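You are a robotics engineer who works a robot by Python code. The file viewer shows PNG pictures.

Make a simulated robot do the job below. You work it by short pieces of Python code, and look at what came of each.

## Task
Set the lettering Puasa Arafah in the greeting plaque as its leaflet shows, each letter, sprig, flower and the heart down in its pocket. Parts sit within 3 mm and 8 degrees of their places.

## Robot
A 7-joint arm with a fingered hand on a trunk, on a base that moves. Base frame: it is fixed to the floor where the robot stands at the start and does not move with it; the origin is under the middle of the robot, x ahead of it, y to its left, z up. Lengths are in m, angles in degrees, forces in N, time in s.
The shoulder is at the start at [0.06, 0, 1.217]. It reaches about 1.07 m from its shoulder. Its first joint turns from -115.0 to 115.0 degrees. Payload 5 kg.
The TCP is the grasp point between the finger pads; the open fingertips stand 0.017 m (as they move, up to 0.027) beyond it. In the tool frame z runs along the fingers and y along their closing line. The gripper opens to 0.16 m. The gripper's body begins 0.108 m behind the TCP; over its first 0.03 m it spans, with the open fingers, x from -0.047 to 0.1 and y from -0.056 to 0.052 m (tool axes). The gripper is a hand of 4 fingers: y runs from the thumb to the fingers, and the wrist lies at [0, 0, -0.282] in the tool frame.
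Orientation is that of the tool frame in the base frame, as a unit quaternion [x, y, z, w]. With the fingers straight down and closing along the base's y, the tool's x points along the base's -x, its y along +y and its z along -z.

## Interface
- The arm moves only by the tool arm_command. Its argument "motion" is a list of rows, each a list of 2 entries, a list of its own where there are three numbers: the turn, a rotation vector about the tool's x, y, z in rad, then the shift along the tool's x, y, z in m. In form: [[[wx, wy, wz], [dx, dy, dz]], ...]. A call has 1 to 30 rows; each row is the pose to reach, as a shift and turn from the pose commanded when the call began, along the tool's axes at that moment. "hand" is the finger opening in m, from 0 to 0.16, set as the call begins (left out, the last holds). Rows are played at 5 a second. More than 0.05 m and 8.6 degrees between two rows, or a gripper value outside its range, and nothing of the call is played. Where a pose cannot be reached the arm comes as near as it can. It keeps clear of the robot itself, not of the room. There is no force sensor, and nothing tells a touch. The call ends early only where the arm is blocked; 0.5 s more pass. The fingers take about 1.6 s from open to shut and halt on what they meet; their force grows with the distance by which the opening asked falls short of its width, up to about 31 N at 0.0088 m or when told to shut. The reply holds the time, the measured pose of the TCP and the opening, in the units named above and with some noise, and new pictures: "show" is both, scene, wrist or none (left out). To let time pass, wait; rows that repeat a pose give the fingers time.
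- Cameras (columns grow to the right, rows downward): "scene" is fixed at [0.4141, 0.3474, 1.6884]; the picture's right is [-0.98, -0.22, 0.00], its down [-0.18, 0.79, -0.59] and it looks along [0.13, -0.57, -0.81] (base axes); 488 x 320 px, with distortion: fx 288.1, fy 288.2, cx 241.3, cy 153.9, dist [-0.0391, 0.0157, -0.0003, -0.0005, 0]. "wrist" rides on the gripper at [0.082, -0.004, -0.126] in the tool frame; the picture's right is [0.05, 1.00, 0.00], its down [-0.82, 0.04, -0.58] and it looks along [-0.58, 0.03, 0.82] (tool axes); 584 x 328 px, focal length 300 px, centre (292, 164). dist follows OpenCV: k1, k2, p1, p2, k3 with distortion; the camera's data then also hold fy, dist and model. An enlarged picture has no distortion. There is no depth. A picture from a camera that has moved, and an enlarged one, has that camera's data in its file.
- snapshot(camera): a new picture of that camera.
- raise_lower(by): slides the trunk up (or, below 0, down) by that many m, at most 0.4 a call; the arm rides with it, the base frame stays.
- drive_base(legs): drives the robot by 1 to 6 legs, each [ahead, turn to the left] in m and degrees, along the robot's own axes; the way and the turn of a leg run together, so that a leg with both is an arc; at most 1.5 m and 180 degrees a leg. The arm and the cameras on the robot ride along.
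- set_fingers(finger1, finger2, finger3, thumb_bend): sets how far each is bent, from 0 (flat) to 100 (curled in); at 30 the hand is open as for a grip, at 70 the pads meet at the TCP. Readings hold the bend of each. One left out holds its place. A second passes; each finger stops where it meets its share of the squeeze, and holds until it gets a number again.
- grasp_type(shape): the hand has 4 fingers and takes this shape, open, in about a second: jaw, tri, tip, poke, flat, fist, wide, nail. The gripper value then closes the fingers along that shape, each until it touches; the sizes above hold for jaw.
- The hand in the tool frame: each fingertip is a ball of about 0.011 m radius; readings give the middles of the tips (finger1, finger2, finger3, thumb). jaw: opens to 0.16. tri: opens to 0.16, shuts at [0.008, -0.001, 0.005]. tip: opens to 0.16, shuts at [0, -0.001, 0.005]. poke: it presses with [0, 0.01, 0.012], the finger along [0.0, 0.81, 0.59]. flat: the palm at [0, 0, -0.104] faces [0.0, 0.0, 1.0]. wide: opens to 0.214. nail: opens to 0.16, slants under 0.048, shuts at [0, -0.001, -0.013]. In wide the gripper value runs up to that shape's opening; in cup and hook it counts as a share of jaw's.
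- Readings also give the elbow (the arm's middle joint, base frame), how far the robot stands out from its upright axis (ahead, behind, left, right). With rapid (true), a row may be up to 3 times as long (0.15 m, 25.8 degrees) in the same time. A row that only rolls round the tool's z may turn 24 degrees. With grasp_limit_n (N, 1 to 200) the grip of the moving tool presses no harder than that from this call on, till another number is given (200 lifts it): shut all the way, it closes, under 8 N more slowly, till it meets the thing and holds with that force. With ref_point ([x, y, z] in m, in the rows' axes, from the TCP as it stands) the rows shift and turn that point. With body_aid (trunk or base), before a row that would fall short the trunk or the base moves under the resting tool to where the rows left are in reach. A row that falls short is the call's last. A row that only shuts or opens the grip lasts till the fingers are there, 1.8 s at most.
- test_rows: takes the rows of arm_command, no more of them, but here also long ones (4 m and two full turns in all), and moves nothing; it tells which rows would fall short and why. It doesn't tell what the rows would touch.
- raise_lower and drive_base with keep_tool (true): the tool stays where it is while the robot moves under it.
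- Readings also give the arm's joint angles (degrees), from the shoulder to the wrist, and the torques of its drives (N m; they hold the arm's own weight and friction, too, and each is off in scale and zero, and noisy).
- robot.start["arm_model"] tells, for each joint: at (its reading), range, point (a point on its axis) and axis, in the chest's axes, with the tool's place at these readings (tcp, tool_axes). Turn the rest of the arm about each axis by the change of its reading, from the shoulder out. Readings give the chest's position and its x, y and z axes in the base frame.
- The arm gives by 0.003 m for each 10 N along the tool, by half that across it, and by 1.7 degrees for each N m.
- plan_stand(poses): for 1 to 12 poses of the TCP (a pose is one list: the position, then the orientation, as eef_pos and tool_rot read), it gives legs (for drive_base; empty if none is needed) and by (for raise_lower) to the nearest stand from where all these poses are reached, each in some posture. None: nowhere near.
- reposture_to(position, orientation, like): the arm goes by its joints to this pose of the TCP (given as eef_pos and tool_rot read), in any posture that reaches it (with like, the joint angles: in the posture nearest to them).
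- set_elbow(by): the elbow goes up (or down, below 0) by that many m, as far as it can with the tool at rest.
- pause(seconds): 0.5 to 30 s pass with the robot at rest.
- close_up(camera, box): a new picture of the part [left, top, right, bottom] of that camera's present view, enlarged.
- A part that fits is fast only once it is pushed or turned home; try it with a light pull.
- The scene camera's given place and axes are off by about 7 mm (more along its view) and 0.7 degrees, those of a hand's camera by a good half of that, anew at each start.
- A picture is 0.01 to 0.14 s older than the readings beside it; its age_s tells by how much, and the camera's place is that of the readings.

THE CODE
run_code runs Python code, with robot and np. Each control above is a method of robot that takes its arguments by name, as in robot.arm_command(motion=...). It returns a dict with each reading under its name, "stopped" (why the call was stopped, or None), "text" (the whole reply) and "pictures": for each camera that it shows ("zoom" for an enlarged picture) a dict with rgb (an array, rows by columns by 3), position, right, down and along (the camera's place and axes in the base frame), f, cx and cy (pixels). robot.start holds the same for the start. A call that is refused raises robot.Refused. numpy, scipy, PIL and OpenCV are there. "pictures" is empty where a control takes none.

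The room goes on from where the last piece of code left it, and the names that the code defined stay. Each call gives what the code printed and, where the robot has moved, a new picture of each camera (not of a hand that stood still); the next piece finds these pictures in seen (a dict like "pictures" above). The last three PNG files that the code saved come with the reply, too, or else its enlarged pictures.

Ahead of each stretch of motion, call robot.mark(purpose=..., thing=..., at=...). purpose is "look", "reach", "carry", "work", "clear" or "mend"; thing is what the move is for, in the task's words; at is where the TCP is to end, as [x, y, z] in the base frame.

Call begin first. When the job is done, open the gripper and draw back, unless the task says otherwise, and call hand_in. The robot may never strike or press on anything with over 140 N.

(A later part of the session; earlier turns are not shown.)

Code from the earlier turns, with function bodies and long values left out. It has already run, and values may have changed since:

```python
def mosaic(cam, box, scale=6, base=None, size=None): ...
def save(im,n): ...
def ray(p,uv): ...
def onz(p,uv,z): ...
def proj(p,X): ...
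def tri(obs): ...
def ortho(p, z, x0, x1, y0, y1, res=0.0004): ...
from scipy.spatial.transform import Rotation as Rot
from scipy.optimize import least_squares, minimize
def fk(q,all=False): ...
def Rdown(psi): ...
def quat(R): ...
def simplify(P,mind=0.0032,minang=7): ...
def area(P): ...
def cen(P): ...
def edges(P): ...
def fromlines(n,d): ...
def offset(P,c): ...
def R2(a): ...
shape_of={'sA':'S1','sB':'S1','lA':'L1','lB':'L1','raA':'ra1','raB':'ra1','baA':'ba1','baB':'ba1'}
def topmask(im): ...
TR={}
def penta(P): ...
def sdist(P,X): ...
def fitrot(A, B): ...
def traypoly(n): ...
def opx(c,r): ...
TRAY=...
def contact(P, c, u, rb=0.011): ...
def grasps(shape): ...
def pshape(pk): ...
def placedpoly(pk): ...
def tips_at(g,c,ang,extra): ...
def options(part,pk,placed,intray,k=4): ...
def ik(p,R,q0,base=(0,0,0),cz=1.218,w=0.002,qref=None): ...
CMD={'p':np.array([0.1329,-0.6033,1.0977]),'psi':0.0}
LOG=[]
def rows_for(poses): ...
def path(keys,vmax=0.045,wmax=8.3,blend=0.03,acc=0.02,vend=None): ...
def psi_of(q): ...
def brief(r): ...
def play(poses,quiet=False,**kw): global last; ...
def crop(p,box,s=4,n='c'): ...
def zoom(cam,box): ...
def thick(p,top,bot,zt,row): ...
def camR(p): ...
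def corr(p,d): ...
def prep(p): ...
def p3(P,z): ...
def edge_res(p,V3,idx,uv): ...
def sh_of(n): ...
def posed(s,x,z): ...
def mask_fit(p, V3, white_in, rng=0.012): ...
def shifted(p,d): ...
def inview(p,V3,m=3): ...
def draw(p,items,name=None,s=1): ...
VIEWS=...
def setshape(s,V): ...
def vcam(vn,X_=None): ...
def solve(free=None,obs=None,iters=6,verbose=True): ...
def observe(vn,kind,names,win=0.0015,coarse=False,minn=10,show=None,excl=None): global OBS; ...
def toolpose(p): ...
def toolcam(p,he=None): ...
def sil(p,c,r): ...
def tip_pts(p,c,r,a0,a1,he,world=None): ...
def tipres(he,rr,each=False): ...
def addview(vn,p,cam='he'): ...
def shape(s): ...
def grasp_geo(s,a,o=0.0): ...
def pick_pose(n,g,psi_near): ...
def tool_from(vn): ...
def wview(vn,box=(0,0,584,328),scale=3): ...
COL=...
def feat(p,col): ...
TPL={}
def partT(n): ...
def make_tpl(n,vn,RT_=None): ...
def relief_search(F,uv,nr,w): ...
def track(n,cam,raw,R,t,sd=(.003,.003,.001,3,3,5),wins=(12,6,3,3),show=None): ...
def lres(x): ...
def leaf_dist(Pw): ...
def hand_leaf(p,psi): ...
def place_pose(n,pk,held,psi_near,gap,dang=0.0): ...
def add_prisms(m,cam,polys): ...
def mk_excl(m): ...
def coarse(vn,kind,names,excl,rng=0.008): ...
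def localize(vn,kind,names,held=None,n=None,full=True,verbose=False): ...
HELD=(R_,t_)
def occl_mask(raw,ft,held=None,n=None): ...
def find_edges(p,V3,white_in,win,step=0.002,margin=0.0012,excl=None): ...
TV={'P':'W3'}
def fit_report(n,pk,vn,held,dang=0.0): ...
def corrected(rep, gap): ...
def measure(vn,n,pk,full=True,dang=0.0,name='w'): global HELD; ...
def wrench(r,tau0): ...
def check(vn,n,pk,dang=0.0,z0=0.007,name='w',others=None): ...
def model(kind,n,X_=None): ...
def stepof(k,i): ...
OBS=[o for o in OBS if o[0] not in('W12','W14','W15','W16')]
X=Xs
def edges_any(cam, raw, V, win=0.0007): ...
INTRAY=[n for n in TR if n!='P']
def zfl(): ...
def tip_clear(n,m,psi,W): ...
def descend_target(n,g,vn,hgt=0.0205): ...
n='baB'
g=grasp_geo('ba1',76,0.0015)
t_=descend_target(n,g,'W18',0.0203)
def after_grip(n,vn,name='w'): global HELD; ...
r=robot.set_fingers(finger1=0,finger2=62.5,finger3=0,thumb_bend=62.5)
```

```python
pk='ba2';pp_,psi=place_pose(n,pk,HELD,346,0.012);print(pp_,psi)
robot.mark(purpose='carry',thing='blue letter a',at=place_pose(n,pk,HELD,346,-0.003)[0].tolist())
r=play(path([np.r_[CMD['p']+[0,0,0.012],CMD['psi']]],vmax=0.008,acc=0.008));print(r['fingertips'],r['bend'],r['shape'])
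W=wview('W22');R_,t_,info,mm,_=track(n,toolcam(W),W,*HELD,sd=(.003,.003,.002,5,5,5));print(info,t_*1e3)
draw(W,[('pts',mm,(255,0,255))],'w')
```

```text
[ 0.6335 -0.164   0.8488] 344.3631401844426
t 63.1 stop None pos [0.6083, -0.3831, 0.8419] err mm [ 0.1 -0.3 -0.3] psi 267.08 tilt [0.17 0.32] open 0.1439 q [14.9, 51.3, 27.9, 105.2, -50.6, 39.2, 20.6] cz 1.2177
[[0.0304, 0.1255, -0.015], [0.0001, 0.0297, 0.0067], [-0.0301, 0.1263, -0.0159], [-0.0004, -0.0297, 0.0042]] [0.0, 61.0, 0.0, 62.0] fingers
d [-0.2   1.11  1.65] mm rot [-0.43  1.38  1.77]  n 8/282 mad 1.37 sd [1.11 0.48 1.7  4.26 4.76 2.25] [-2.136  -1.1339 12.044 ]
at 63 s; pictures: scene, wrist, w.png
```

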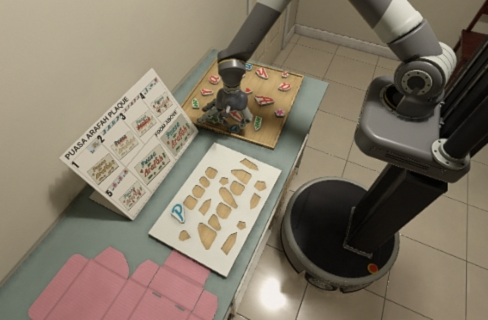

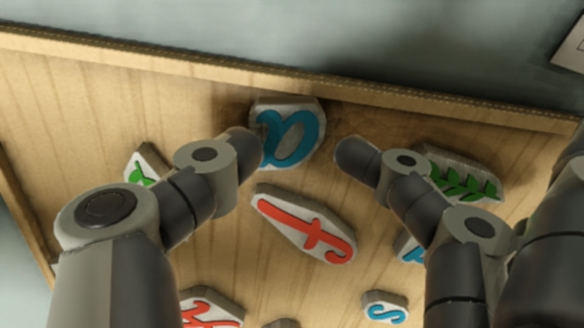

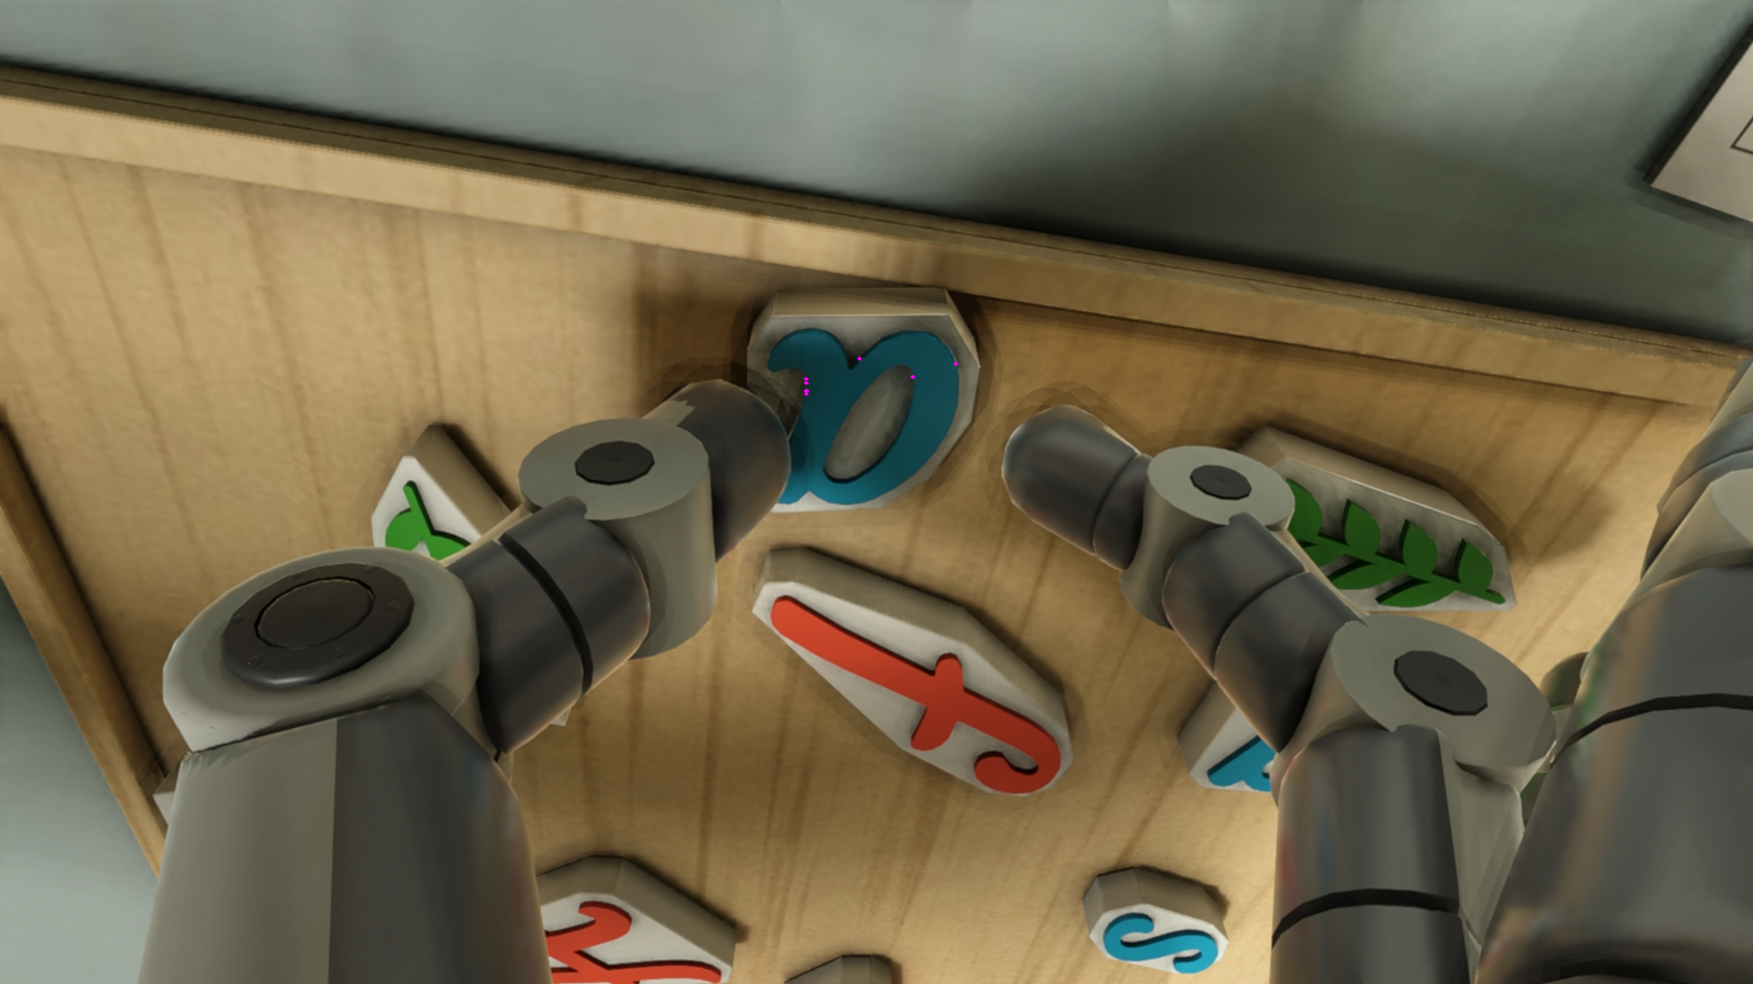

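```python
def retire(n):
    """keep old observations of n under another name, as the part has moved"""
    global OBS
    i=1
    while 't_%s#%d'%(n,i) in X:i+=1
    o_='%s#%d'%(n,i);X['t_'+o_]=X['t_'+n].copy();shape_of[o_]=sh_of(n);COL[o_]=COL[n]
    OBS=[(o[0],o[1],o_)+o[3:] if (o[1]=='part' and o[2]==n) else o for o in OBS];return o_
def refind(n,vn,rng=0.012,da=12):
    raw=VIEWS[vn]['p'];cam=vcam(vn);F=feat(raw,COL[n]);A,N=TPL[n];best=(-9,None);x0=X['t_'+n].copy();H,W=F.shape
    g=np.arange(-rng,rng+1e-9,0.0008);D=np.array([[a,b,0] for a in g for b in g])
    for a in np.arange(-da,da+1,2):
        Rr=Rot.from_euler('z',x0[2]+a,degrees=True).as_matrix();t=np.r_[x0[:2],X['zt'][0]]
        def sm(P_):
            u=np.round(proj(cam,(P_[::3]@Rr.T+t)[None]+D[:,None])).astype(int);return np.clip(F[np.clip(u[...,1],0,H-1),np.clip(u[...,0],0,W-1)],0,1)
        sc=(sm(A-N*0.0008)-sm(A+N*0.0008)).mean(1);i=sc.argmax()
        if sc[i]>best[0]:best=(sc[i],np.r_[x0[:2]+D[i,:2],x0[2]+a])
    X['t_'+n]=best[1];R_,t_,info,mm,_=track(n,cam,raw,*partT(n),sd=(.003,.003,.0001,.1,.1,5))
    X['t_'+n]=np.r_[t_[:2],np.degrees(np.arctan2(R_[1,0],R_[0,0]))];print('refind',round(best[0],2),info,X['t_'+n]-x0)
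# keep the template fixed to the old pose
TV[n]=('W18',retire(n))
mk0=make_tpl
def make_tpl(n,vn):
    if isinstance(vn,tuple):return mk0(n,vn[0],partT(vn[1]))
    return mk0(n,vn)
localize('W22','part',[k for k in INTRAY if k!=n],full=False);refind(n,'W22')
robot.mark(purpose='mend',thing='blue letter a',at=[*X['t_baB'][:2],zfl()+0.0185])
r=robot.set_fingers(finger2=57,thumb_bend=57);last=r;print(r['fingertips'],r['bend'])
t_=descend_target(n,g,'W22',0.0182)
r=play(path([np.r_[t_[:2],CMD['p'][2],t_[3]],t_],vmax=0.008,acc=0.006,blend=0.003),grasp_limit_n=8);print(r['fingertips'],r['bend'],r['shape'],r['joint torques'])
wview('W23');after_grip(n,'W23')
```

```text
W22 coarse [ 0.4 -2. ] 0.27 n 211 mad 0.37 v [-0.4 -1.4 -0.7] [0.07 0.1  0.13]
refind 0.9 d [ 0.14  0.25 -0.  ] mm rot [-0.02 -0.01  0.44]  n 262/282 mad 0.12 sd [0.02 0.05 0.08 0.08 0.09 0.1 ] [-0.0063  0.0002  2.4432]
[[0.0304, 0.1255, -0.015], [-0.0003, 0.0386, 0.0071], [-0.0301, 0.1263, -0.0159], [-0.0002, -0.04, 0.0036]] [0.0, 56.0, 0.0, 56.0]
shift [ -6.1   0.2 -14.6] 2.38 nearest lA 29.1 mm, rim 2.8 mm
t 65.3 stop None pos [0.6017, -0.3823, 0.8263] err mm [-0.4  0.2 -1.3] psi 269.11 tilt [0.16 0.32] open 0.1545 q [14.9, 52.8, 27.6, 105.7, -52.6, 37.5, 21.1] cz 1.2183
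[[0.0304, 0.1255, -0.015], [0.0, 0.038, 0.0058], [-0.0301, 0.1263, -0.0159], [-0.0002, -0.04, 0.0036]] [0.0, 56.0, 0.0, 56.0] fingers [-0.16, -20.91, 0.74, -6.34, 0.12, -0.62, 0.01]
W23 coarse [-0.8 -0.2] 0.34 n 140 mad 0.27 v [ 0.  -0.9 -0.8] [-0.06  0.09  0.07]
moved d [-0.01 -0.19 -0.32] mm rot [-0.28 -0.08  0.05]  n 282/282 mad 0.22 sd [0.02 0.11 0.16 0.17 0.21 0.1 ] | tool-floor 17.4 in tool [-1.4 -1.9  5.7]
at 65 s; pictures: scene, wrist, w.png
```

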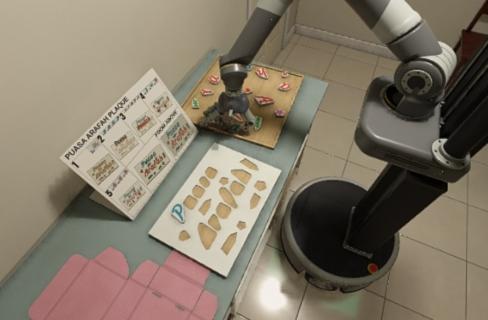

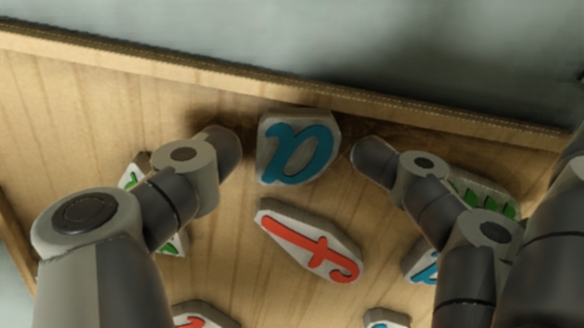

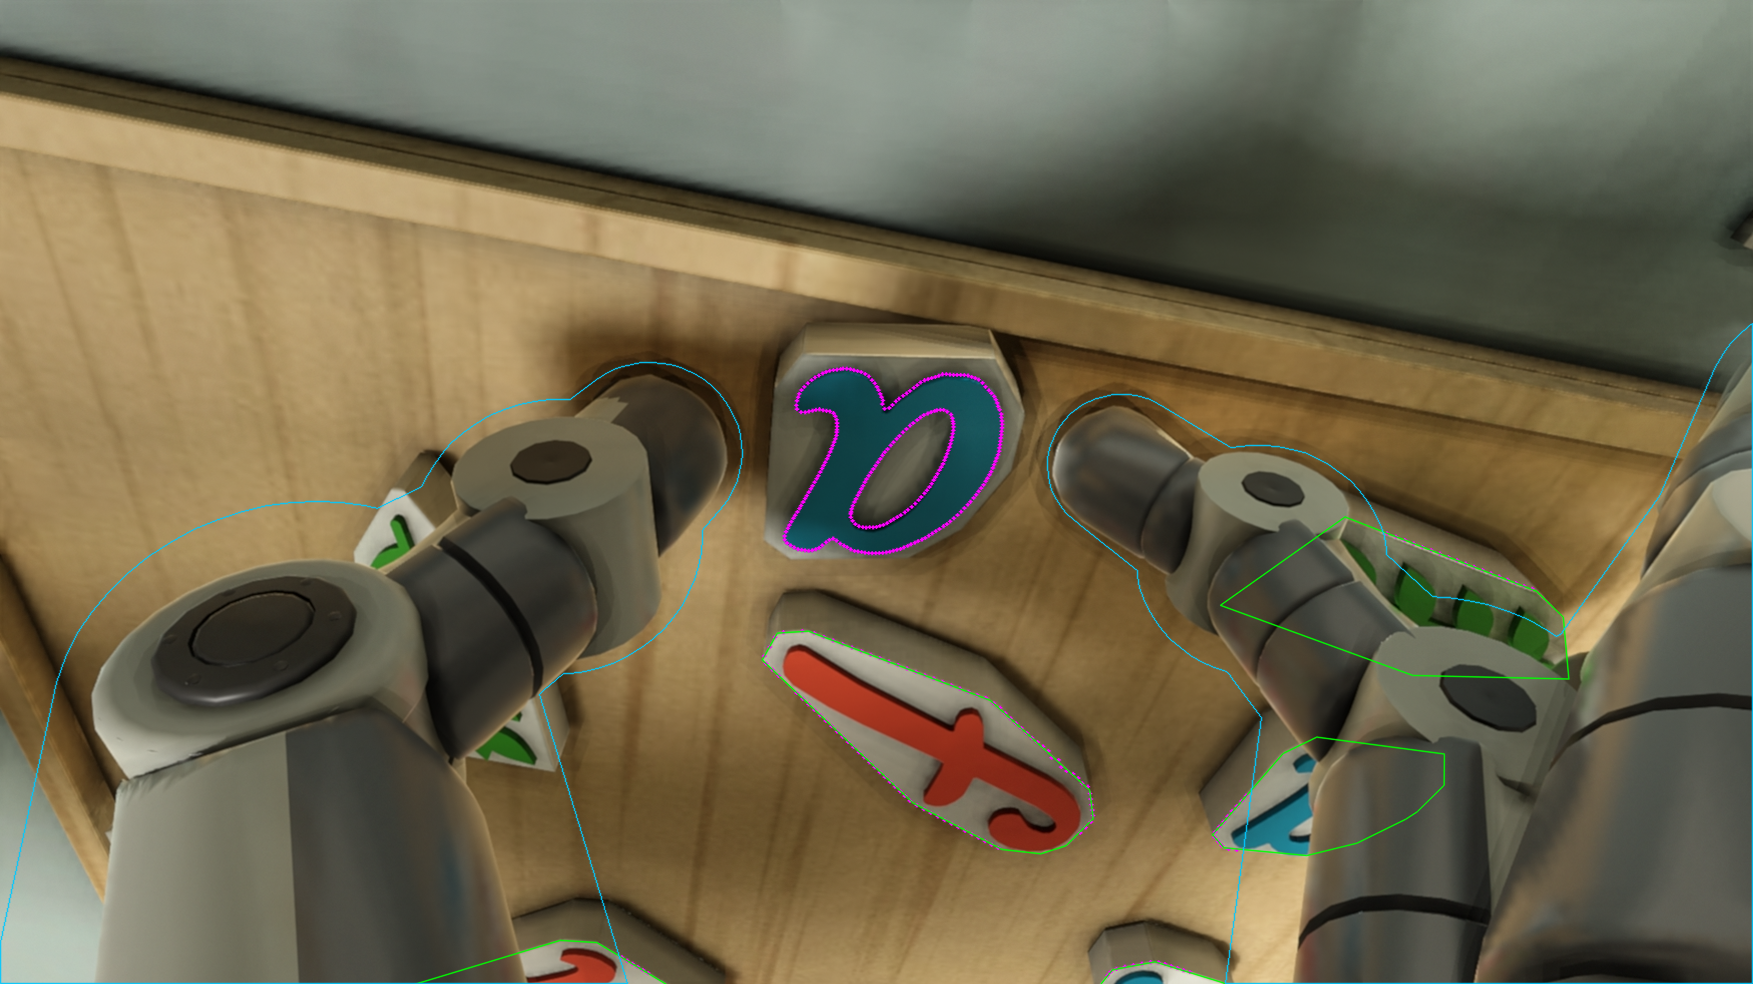

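```python
r=robot.set_fingers(finger2=63,thumb_bend=63);last=r;brief(r);print(r['fingertips'],r['bend'],r['joint torques'])
wview('W24');after_grip(n,'W24')
```

```text
t 66.4 stop None pos [0.6034, -0.3826, 0.828] err mm [ 1.3 -0.1  0.4] psi 269.03 tilt [0.24 0.08] open 0.1414 q [14.9, 52.6, 27.6, 105.8, -52.7, 37.3, 21.3] cz 1.2182
[[0.0304, 0.1255, -0.015], [-0.0005, 0.0368, 0.0069], [-0.0301, 0.1263, -0.0159], [0.0005, -0.0271, 0.0036]] [0.0, 56.0, 0.0, 63.0] [0.64, -19.24, 0.95, -6.22, 0.19, -0.36, 0.0]
W24 coarse [-0.2 -0.2] 0.35 n 143 mad 0.31 v [-0.5 -0.6 -1.1] [-0.03  0.06 -0.02]
moved d [6.56 0.54 0.66] mm rot [1.01 0.61 0.66]  n 74/282 mad 0.32 sd [0.11 0.38 0.56 0.43 0.91 0.5 ] | tool-floor 18.3 in tool [-0.8  4.4  5.7]
at 67 s; pictures: scene, wrist, w.png
```

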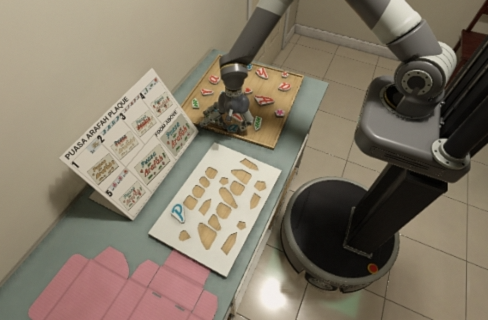

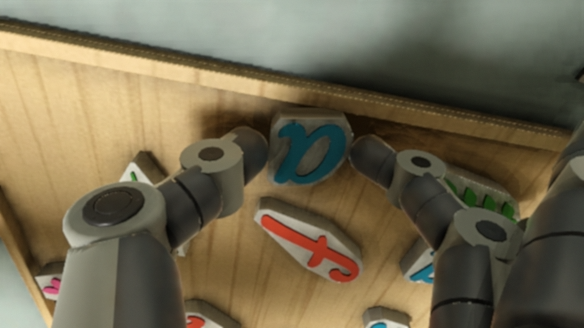

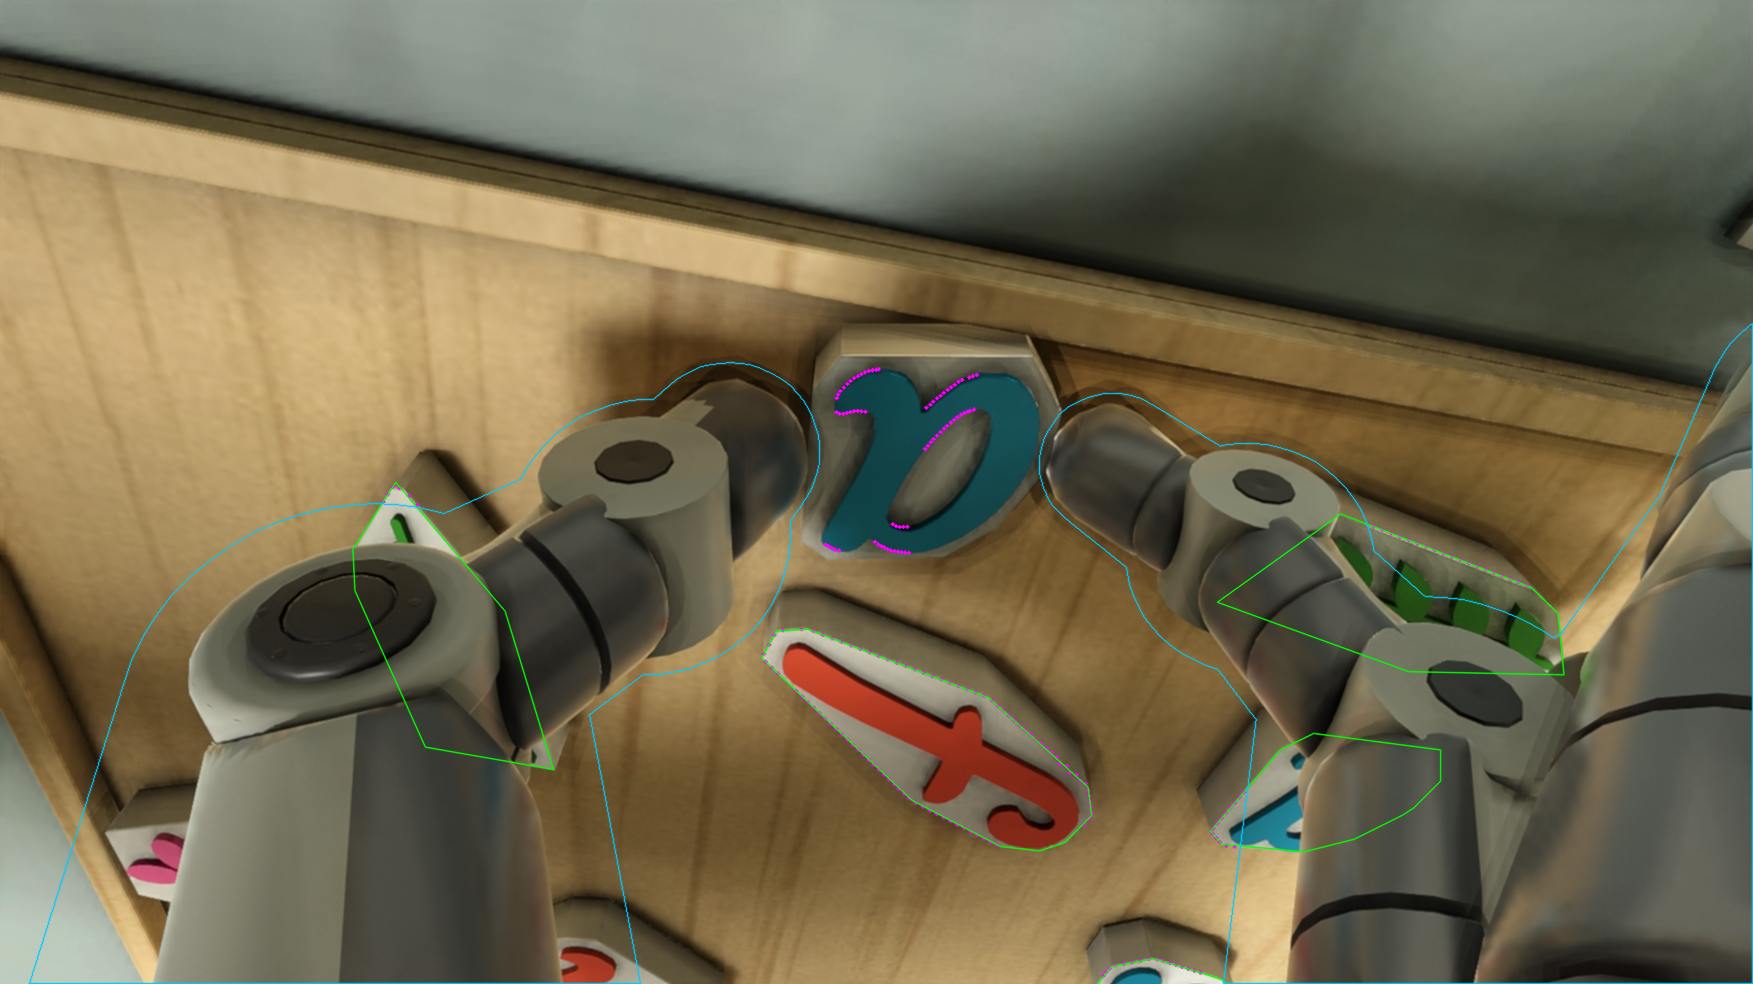

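```python
t_=np.r_[CMD['p']+[0,0,0.0017],CMD['psi']];play([t_,t_])
r=robot.set_fingers(finger2=62,thumb_bend=68);last=r;brief(r);print(r['fingertips'],r['bend'],r['joint torques'])
wview('W25');localize('W25','part',[k for k in INTRAY if k!=n],full=False);refind(n,'W25');after_grip(n,'W25')
```

```text
t 67.1 stop None pos [0.6023, -0.3819, 0.8288] err mm [ 0.2  0.6 -0.5] psi 269.19 tilt [0.08 0.08] open 0.141 q [14.8, 52.6, 27.6, 105.8, -52.6, 37.4, 21.2] cz 1.2181
t 68.4 stop None pos [0.6023, -0.3822, 0.8289] err mm [ 0.2  0.3 -0.4] psi 269.19 tilt [0.08 0.24] open 0.1355 q [14.9, 52.7, 27.7, 105.7, -52.6, 37.6, 21.0] cz 1.2181
[[0.0304, 0.1255, -0.015], [-0.0004, 0.0397, 0.0071], [-0.0301, 0.1263, -0.0159], [0.0002, -0.02, 0.0042]] [0.0, 56.0, 0.0, 66.0] [0.55, -20.88, 1.21, -6.47, -0.11, -0.66, -0.02]
W25 coarse [-0.8  1. ] 0.33 n 132 mad 0.30 v [ 0.  -0.1 -1. ] [-0.08  0.08  0.04]
refind 0.95 d [-0.23 -0.12  0.09] mm rot [-0.04  0.11 -0.2 ]  n 282/282 mad 0.37 sd [0.02 0.05 0.08 0.08 0.09 0.09] [ 0.0102 -0.0001  1.8001]
W25 coarse [-0.2  0.4] 0.33 n 133 mad 0.32 v [ 0.  -0.1 -1. ] [-0.08  0.08  0.04]
moved d [-0.08  0.33  0.65] mm rot [ 0.15  1.25 -0.24]  n 282/282 mad 0.28 sd [0.03 0.12 0.18 0.18 0.22 0.11] | tool-floor 18.3 in tool [-1.3  8.3  5.7]
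at 68 s; pictures: scene, wrist, w.png
```

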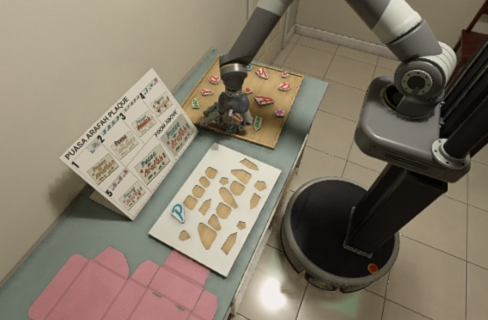

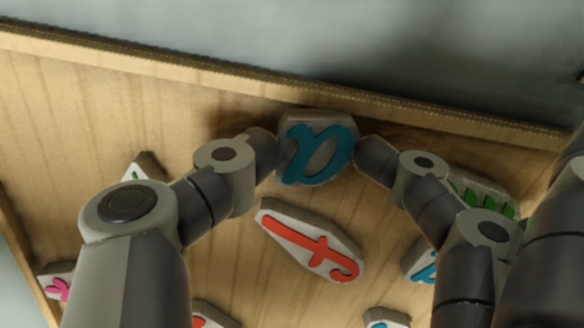

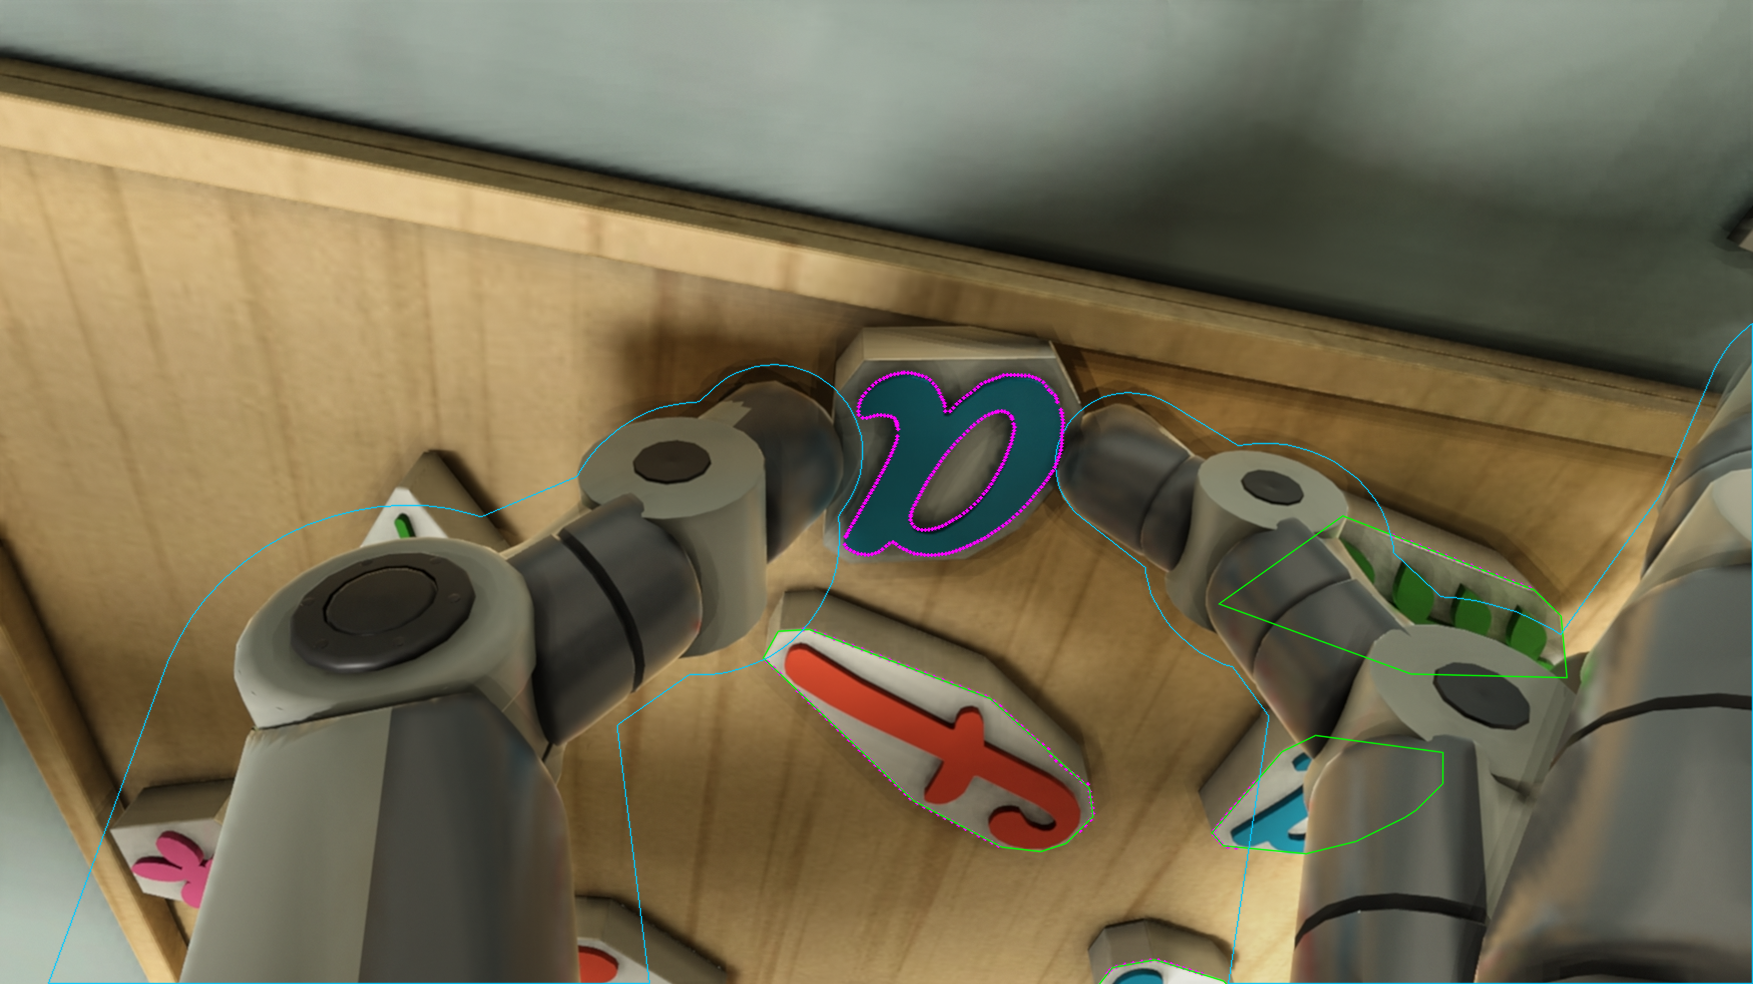

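```python
robot.mark(purpose='carry',thing='blue letter a',at=place_pose(n,pk,HELD,346,-0.001)[0].tolist())
r=play(path([np.r_[CMD['p']+[0,0,0.012],CMD['psi']]],vmax=0.008,acc=0.008));print(r['fingertips'],r['bend'],r['shape'])
W=wview('W26');R_,t_,info,mm,_=track(n,toolcam(W),W,*HELD,sd=(.003,.003,.002,5,5,5));print(info,t_*1e3)
```

```text
t 69.3 stop None pos [0.6025, -0.3823, 0.841] err mm [ 0.4  0.2 -0.3] psi 269.19 tilt [0.24 0.08] open 0.1358 q [15.5, 51.1, 28.4, 106.4, -51.9, 38.6, 20.1] cz 1.2181
[[0.0304, 0.1255, -0.015], [-0.0004, 0.0397, 0.0071], [-0.0301, 0.1263, -0.0159], [0.0001, -0.0212, 0.006]] [0.0, 56.0, 0.0, 68.0] fingers
d [-0.02 -0.12  1.5 ] mm rot [-3.21 -0.19  0.02]  n 282/282 mad 0.21 sd [0.11 0.03 0.17 0.22 0.18 0.1 ] [-1.2718  8.1433  7.2031]
at 69 s; pictures: scene, wrist, 610_zoom.png, 611_zoom.png, 612_zoom.png
```

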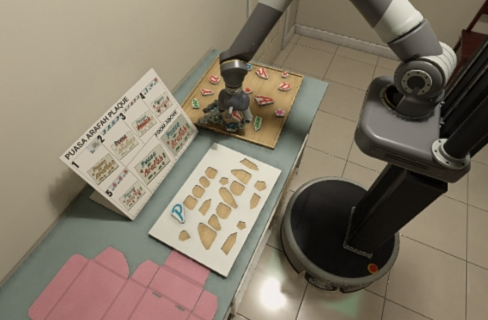

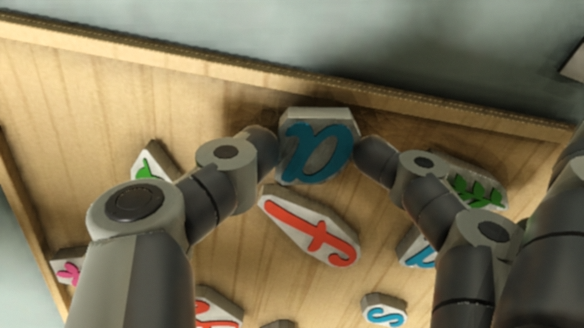

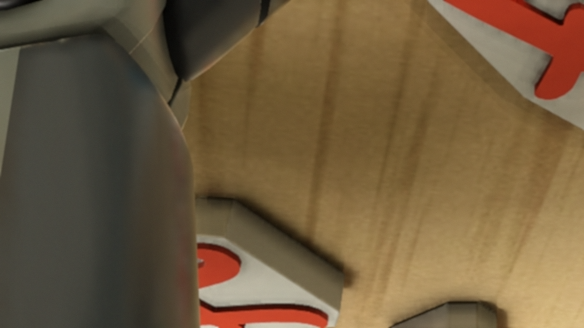

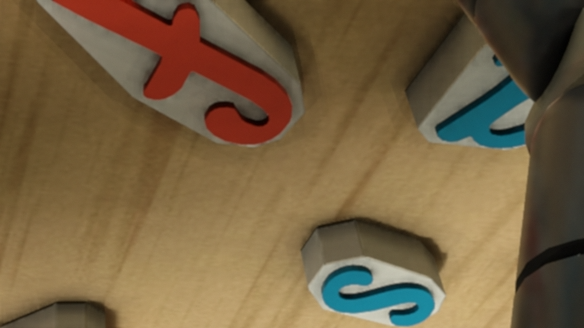

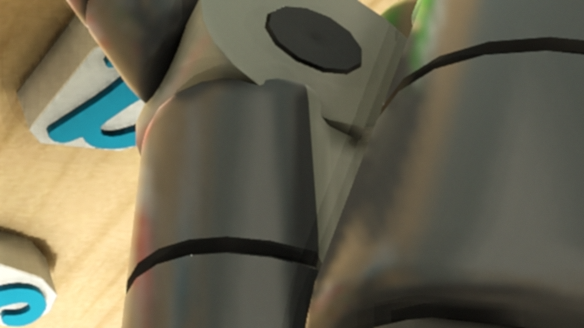

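```python
HELD=(R_,t_);CMD['tilt']=np.zeros(2);TH=0.0132
def Rof(v): return Rdown(v[3])@Rot.from_rotvec(np.radians([v[4],v[5],0])).as_matrix()
def cmdv(): return np.r_[CMD['p'],CMD['psi'],CMD['tilt']]
def vec_of(p,R,psi_near):
    s=least_squares(lambda y:Rot.from_matrix(Rof(np.r_[0,0,0,y]).T@R).as_rotvec(),[psi_near+((np.degrees(np.arctan2(-R[1,0],-R[0,0]))-psi_near+180)%360-180),0,0],xtol=1e-12,ftol=1e-12,gtol=1e-12)
    return np.r_[p,s.x]
def six(k): k=np.array(k,float);return k if len(k)==6 else np.r_[k,0,0]
def rows_for(poses):
    R0=Rof(cmdv());rows=[]
    for p in poses:
        p=six(p);rows.append([Rot.from_matrix(R0.T@Rof(p)).as_rotvec().tolist(),(R0.T@(p[:3]-CMD['p'])).tolist()])
    return rows
def path(keys,vmax=0.045,wmax=8.2,blend=0.03,acc=0.02):
    K=[cmdv()]+[six(k) for k in keys];a_=vmax/wmax;sc=np.array([1,1,1,a_,a_,a_]);pts=[K[0]]
    for i in range(1,len(K)-1):
        a,b,c=K[i-1],K[i],K[i+1];la=np.linalg.norm((b-a)*sc);lc=np.linalg.norm((c-b)*sc)
        ra=min(blend,la*0.5)/max(la,1e-9);rc=min(blend,lc*0.5)/max(lc,1e-9);A=b+(a-b)*ra;C=b+(c-b)*rc
        for s in np.linspace(0,1,12):pts.append((1-s)**2*A+2*s*(1-s)*b+s*s*C)
    pts.append(K[-1]);pts=np.array(pts);d=np.diff(pts,axis=0)
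    L=np.r_[0,np.cumsum(np.maximum(np.linalg.norm(d[:,:3],axis=1),np.linalg.norm(d[:,3:],axis=1)*a_)+1e-12)];tot=L[-1]
    for n_ in range(1,200):
        k=np.arange(n_);v=np.minimum(vmax,np.minimum((k+0.6)*acc,(n_-k-0.5)*acc))
        if v.sum()>=tot:break
    s=np.cumsum(v)*tot/v.sum()
    return np.stack([np.interp(s,L,pts[:,j]) for j in range(6)],-1)
def play(poses,quiet=False,**kw):
    global last
    poses=np.array([six(p) for p in poses])
    for i in range(0,len(poses),30):
        ch=poses[i:i+30];r=robot.arm_command(motion=rows_for(ch),**kw);last=r
        CMD['p']=ch[-1][:3].copy();CMD['psi']=float(ch[-1][3]);CMD['tilt']=ch[-1][4:].copy();LOG.append((dict(CMD),{k:v for k,v in r.items() if k!='pictures'}))
        if not quiet or r['stopped']:brief(r)
        if r['stopped']: print(r['text']);raise RuntimeError('stopped')
    return r
def brief(r):
    print('t',r['t'],'stop',r['stopped'],'err',np.round((np.array(r['eef_pos'])-CMD['p'])*1000,1),'psi %.1f'%psi_of(r['tool_rot']),'bend',r['bend'],'q',np.round(r['joint angles']).astype(int),'tau2',r['joint torques'][1])
def goal_tool(n,pk,held,gap,dang=0.0,level=1.0):
    """world pose of the tool that puts the held part level over its pocket, underside gap above the plaque"""
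    x=X['k_'+pk];Rw=Rot.from_euler('z',x[2]+dang,degrees=True).as_matrix();Rt=Rw@held[0].T
    v=vec_of(np.zeros(3),Rt,CMD['psi']);tl=np.linalg.norm(v[4:])
    v[4:]*=(0 if tl<1.2 else level);Rt=Rof(v)
    c=np.r_[cen(shape(sh_of(n))),-TH];goal=np.r_[R2(x[2])@c[:2]+x[:2],X['zp'][0]+gap]
    return goal-Rt@(held[0]@c+held[1]),Rt
def fit_report(n,pk,vn,held,dang=0.0):
    tp,tpsi,Rt=tool_from(vn);Rw=Rt@held[0];tw=tp+Rt@held[1]
    B=p3(shape(sh_of(n)),-TH)@Rw.T+tw;Q=model('pock',pk)[:,:2];nq,dq,_=edges(Q)
    marg=-(B[:,:2]@nq.T-dq).max();ang=np.degrees(np.arctan2(Rw[1,0]-Rw[0,1],Rw[0,0]+Rw[1,1]))
    c=Rw@np.r_[cen(shape(sh_of(n))),-TH]+tw;x=X['k_'+pk];goal=R2(x[2])@cen(shape(sh_of(n)))+x[:2]
    err=c[:2]-goal;ea=(ang-x[2]-dang+180)%360-180;gap=B[:,2]-X['zp'][0]
    ft=np.array(VIEWS[vn]['r']['fingertips'])[[1,3]]@Rt.T+tp
    print('%s: off %s mm, turn %.2f, gap %.2f..%.2f, margin %.2f, tilt %s | tips above %s | tool-cmd %s %.2f'%(n,np.round(err*1000,2),ea,gap.min()*1e3,gap.max()*1e3,marg*1e3,np.round(np.degrees(Rw[:2,2]),1),np.round((ft[:,2]-X['zp'][0]-[0.0128,0.0145])*1e3,1),np.round((tp-CMD['p'])*1000,2),tpsi-CMD['psi']))
    return dict(err=err,ea=ea,gap=c[2]-X['zp'][0],gmin=gap.min(),marg=marg,c=c,tp=tp,Rt=Rt,B=B,Rw=Rw,tips=(ft[:,2]-X['zp'][0]-[0.0128,0.0145]).min())
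def corrected(rep,gap,level=False):
    D=Rot.from_euler('z',-rep['ea'],degrees=True).as_matrix()
    if level:
        ax=np.cross(rep['Rw'][:,2],[0,0,1.]);D=D@Rot.from_rotvec(ax).as_matrix()
    cnew=np.r_[rep['c'][:2]-rep['err'],rep['c'][2]+gap-rep['gap']];newtp=cnew+D@(rep['tp']-rep['c'])
    return vec_of(CMD['p']+newtp-rep['tp'],D@Rof(cmdv()),CMD['psi'])
def carry(n,pk,psi_near,gap=0.012,dang=0.0,off=(0.0004,0.0015,0.0),zc=0.885):
    p,Rt=goal_tool(n,pk,HELD,gap,dang);tgt=vec_of(p+off,Rt,psi_near);p0=cmdv();d=tgt-p0
    k1=p0.copy();k1[2]=zc-0.012;k2=p0+d*0.18;k2[2]=zc;k3=p0+d*0.9;k3[2]=zc-0.005;k3[3:]=p0[3:]+d[3:]*0.97
    pth=path([k1,k2,k3,tgt],blend=0.03);lf=min(hand_leaf(q[:3],q[3]) for q in pth);tr=robot.test_rows(motion=rows_for(pth[:30]))['text'].split('\n')[0]
    print('to',np.round(tgt,4),len(pth),'rows, leaflet %.1f mm,'%(lf*1e3),tr)
    assert lf>0.004 and tr.startswith('every')
    return play(pth)
HANDPTS=np.array([[.03,.126,-.015,.012],[-.03,.126,-.015,.012],[.03,.11,-.04,.015],[-.03,.11,-.04,.015],[.03,.095,-.07,.016],[-.03,.095,-.07,.016],[.09,0,-.135,.025],[0,-.075,-.05,.02],[-.04,0,-.15,.03]])
r=carry(n,pk,346);wview('W27');rep=measure('W27',n,pk)
```

```text
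to [  0.6318  -0.1725   0.8471 343.4978   1.8134   0.2486] 13 rows, leaflet 27.4 mm, every row is in reach
t 72.4 stop None err [-1.1  1.3 -0.6] psi 343.7 bend [0.0, 56.0, 0.0, 68.0] q [ -1  60  40  94 -66  56 -35] tau2 -22.12
W27 coarse [1.  1.6] 0.39 n 251 mad 0.29 v [-0.8 -0.2  0.1] [-0.02 -0.25  0.02]
held d [0.31 0.05 0.09] mm rot [-0.16 -0.42  0.12]  n 282/282 mad 0.25 sd [0.11 0.03 0.17 0.23 0.18 0.11] [-1.   8.2  7.3]
baB: off [-1.15  0.23] mm, turn 0.01, gap 11.18..11.61, margin -0.53, tilt [-0.6  0. ] | tips above [11.  12.3] | tool-cmd [-1.34 -1.16 -0.39] 0.03
at 72 s; pictures: scene, wrist, w.png
```

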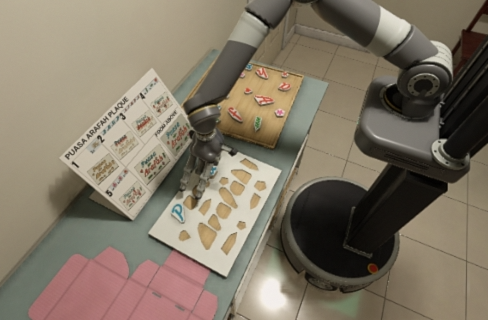

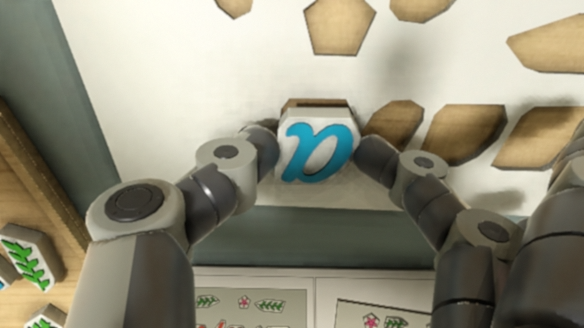

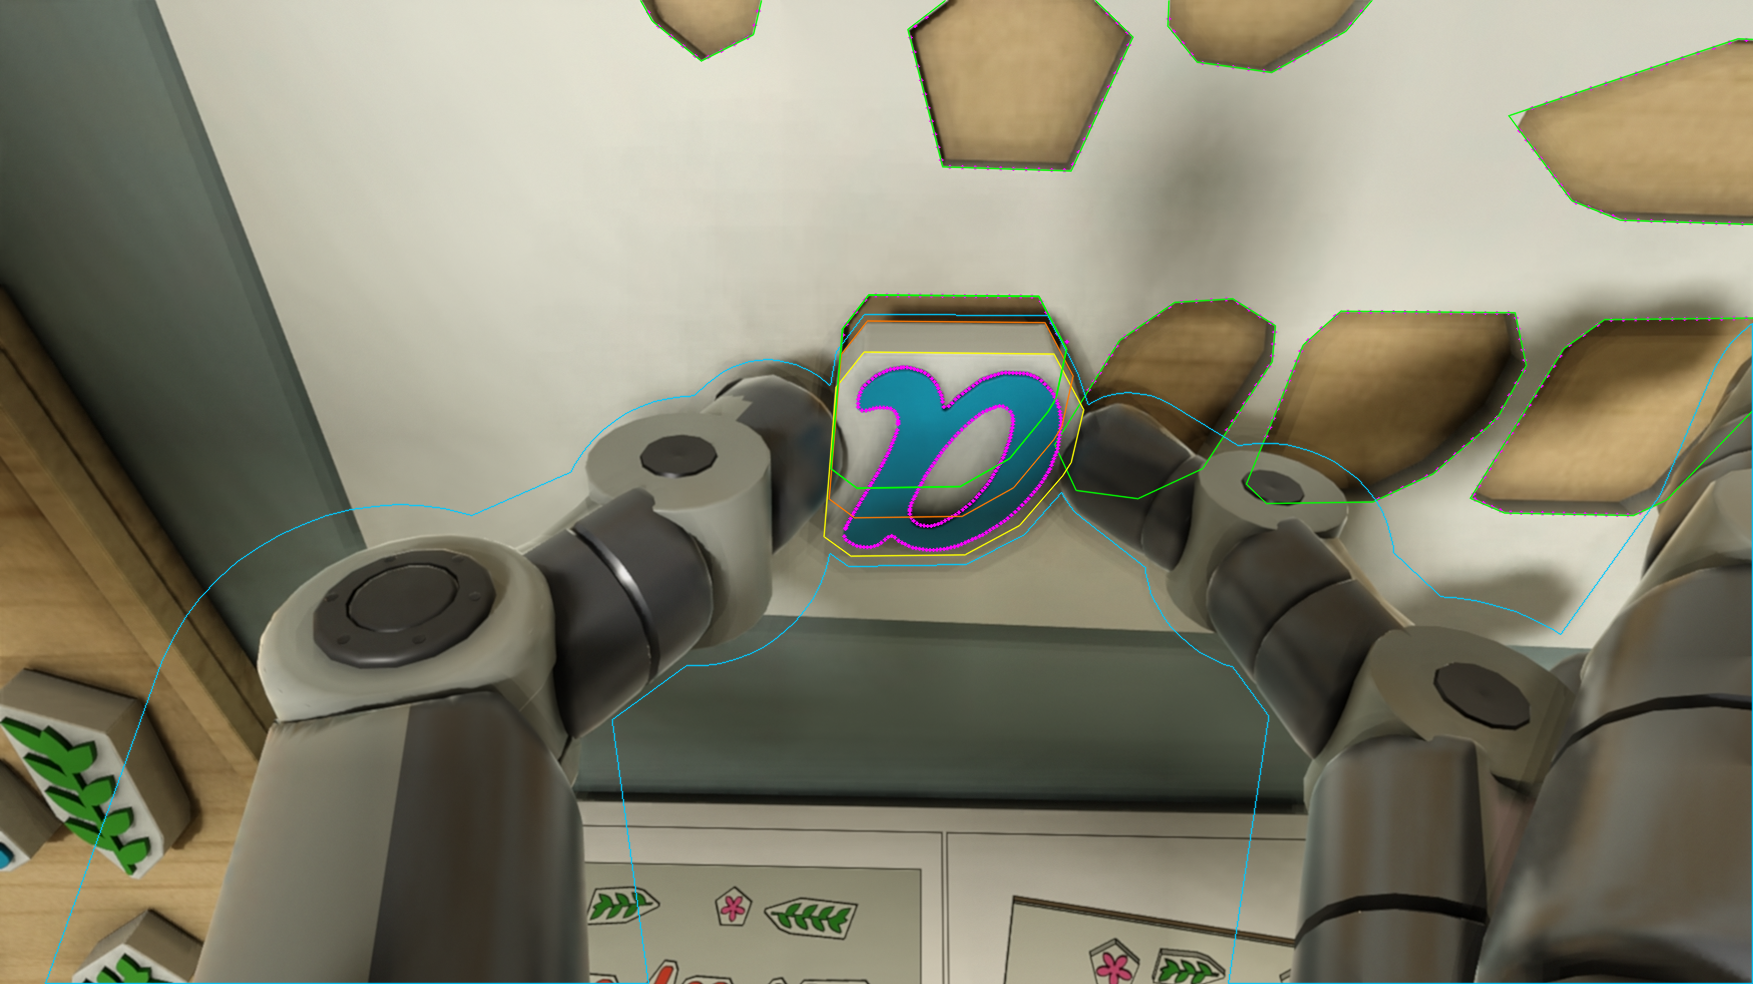

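```python
r=play(path([corrected(rep,-0.0006)],vmax=0.006,acc=0.005));wview('W28');rep=measure('W28',n,pk,full=False)
```

```text
t 73.7 stop None err [-1.   1.8 -0.4] psi 343.4 bend [0.0, 56.0, 0.0, 68.0] q [ -2  61  39  93 -66  55 -34] tau2 -22.08
W28 coarse [ 2.8 -0.2] 0.39 n 203 mad 0.32 v [ 0.1 -2.  -0.9] [ 0.   -0.16 -0.05]
held d [ 0.02 -0.   -0.03] mm rot [-0.01  0.02 -0.  ]  n 282/282 mad 0.26 sd [0.11 0.03 0.17 0.23 0.18 0.11] [-0.9  8.2  7.3]
baB: off [-0.26  0.65] mm, turn -0.15, gap -0.57..-0.17, margin -0.05, tilt [-0.5  0.1] | tips above [-0.8  0.6] | tool-cmd [-1.59 -0.48 -0.17] -0.12
at 74 s; pictures: scene, wrist, w.png
```

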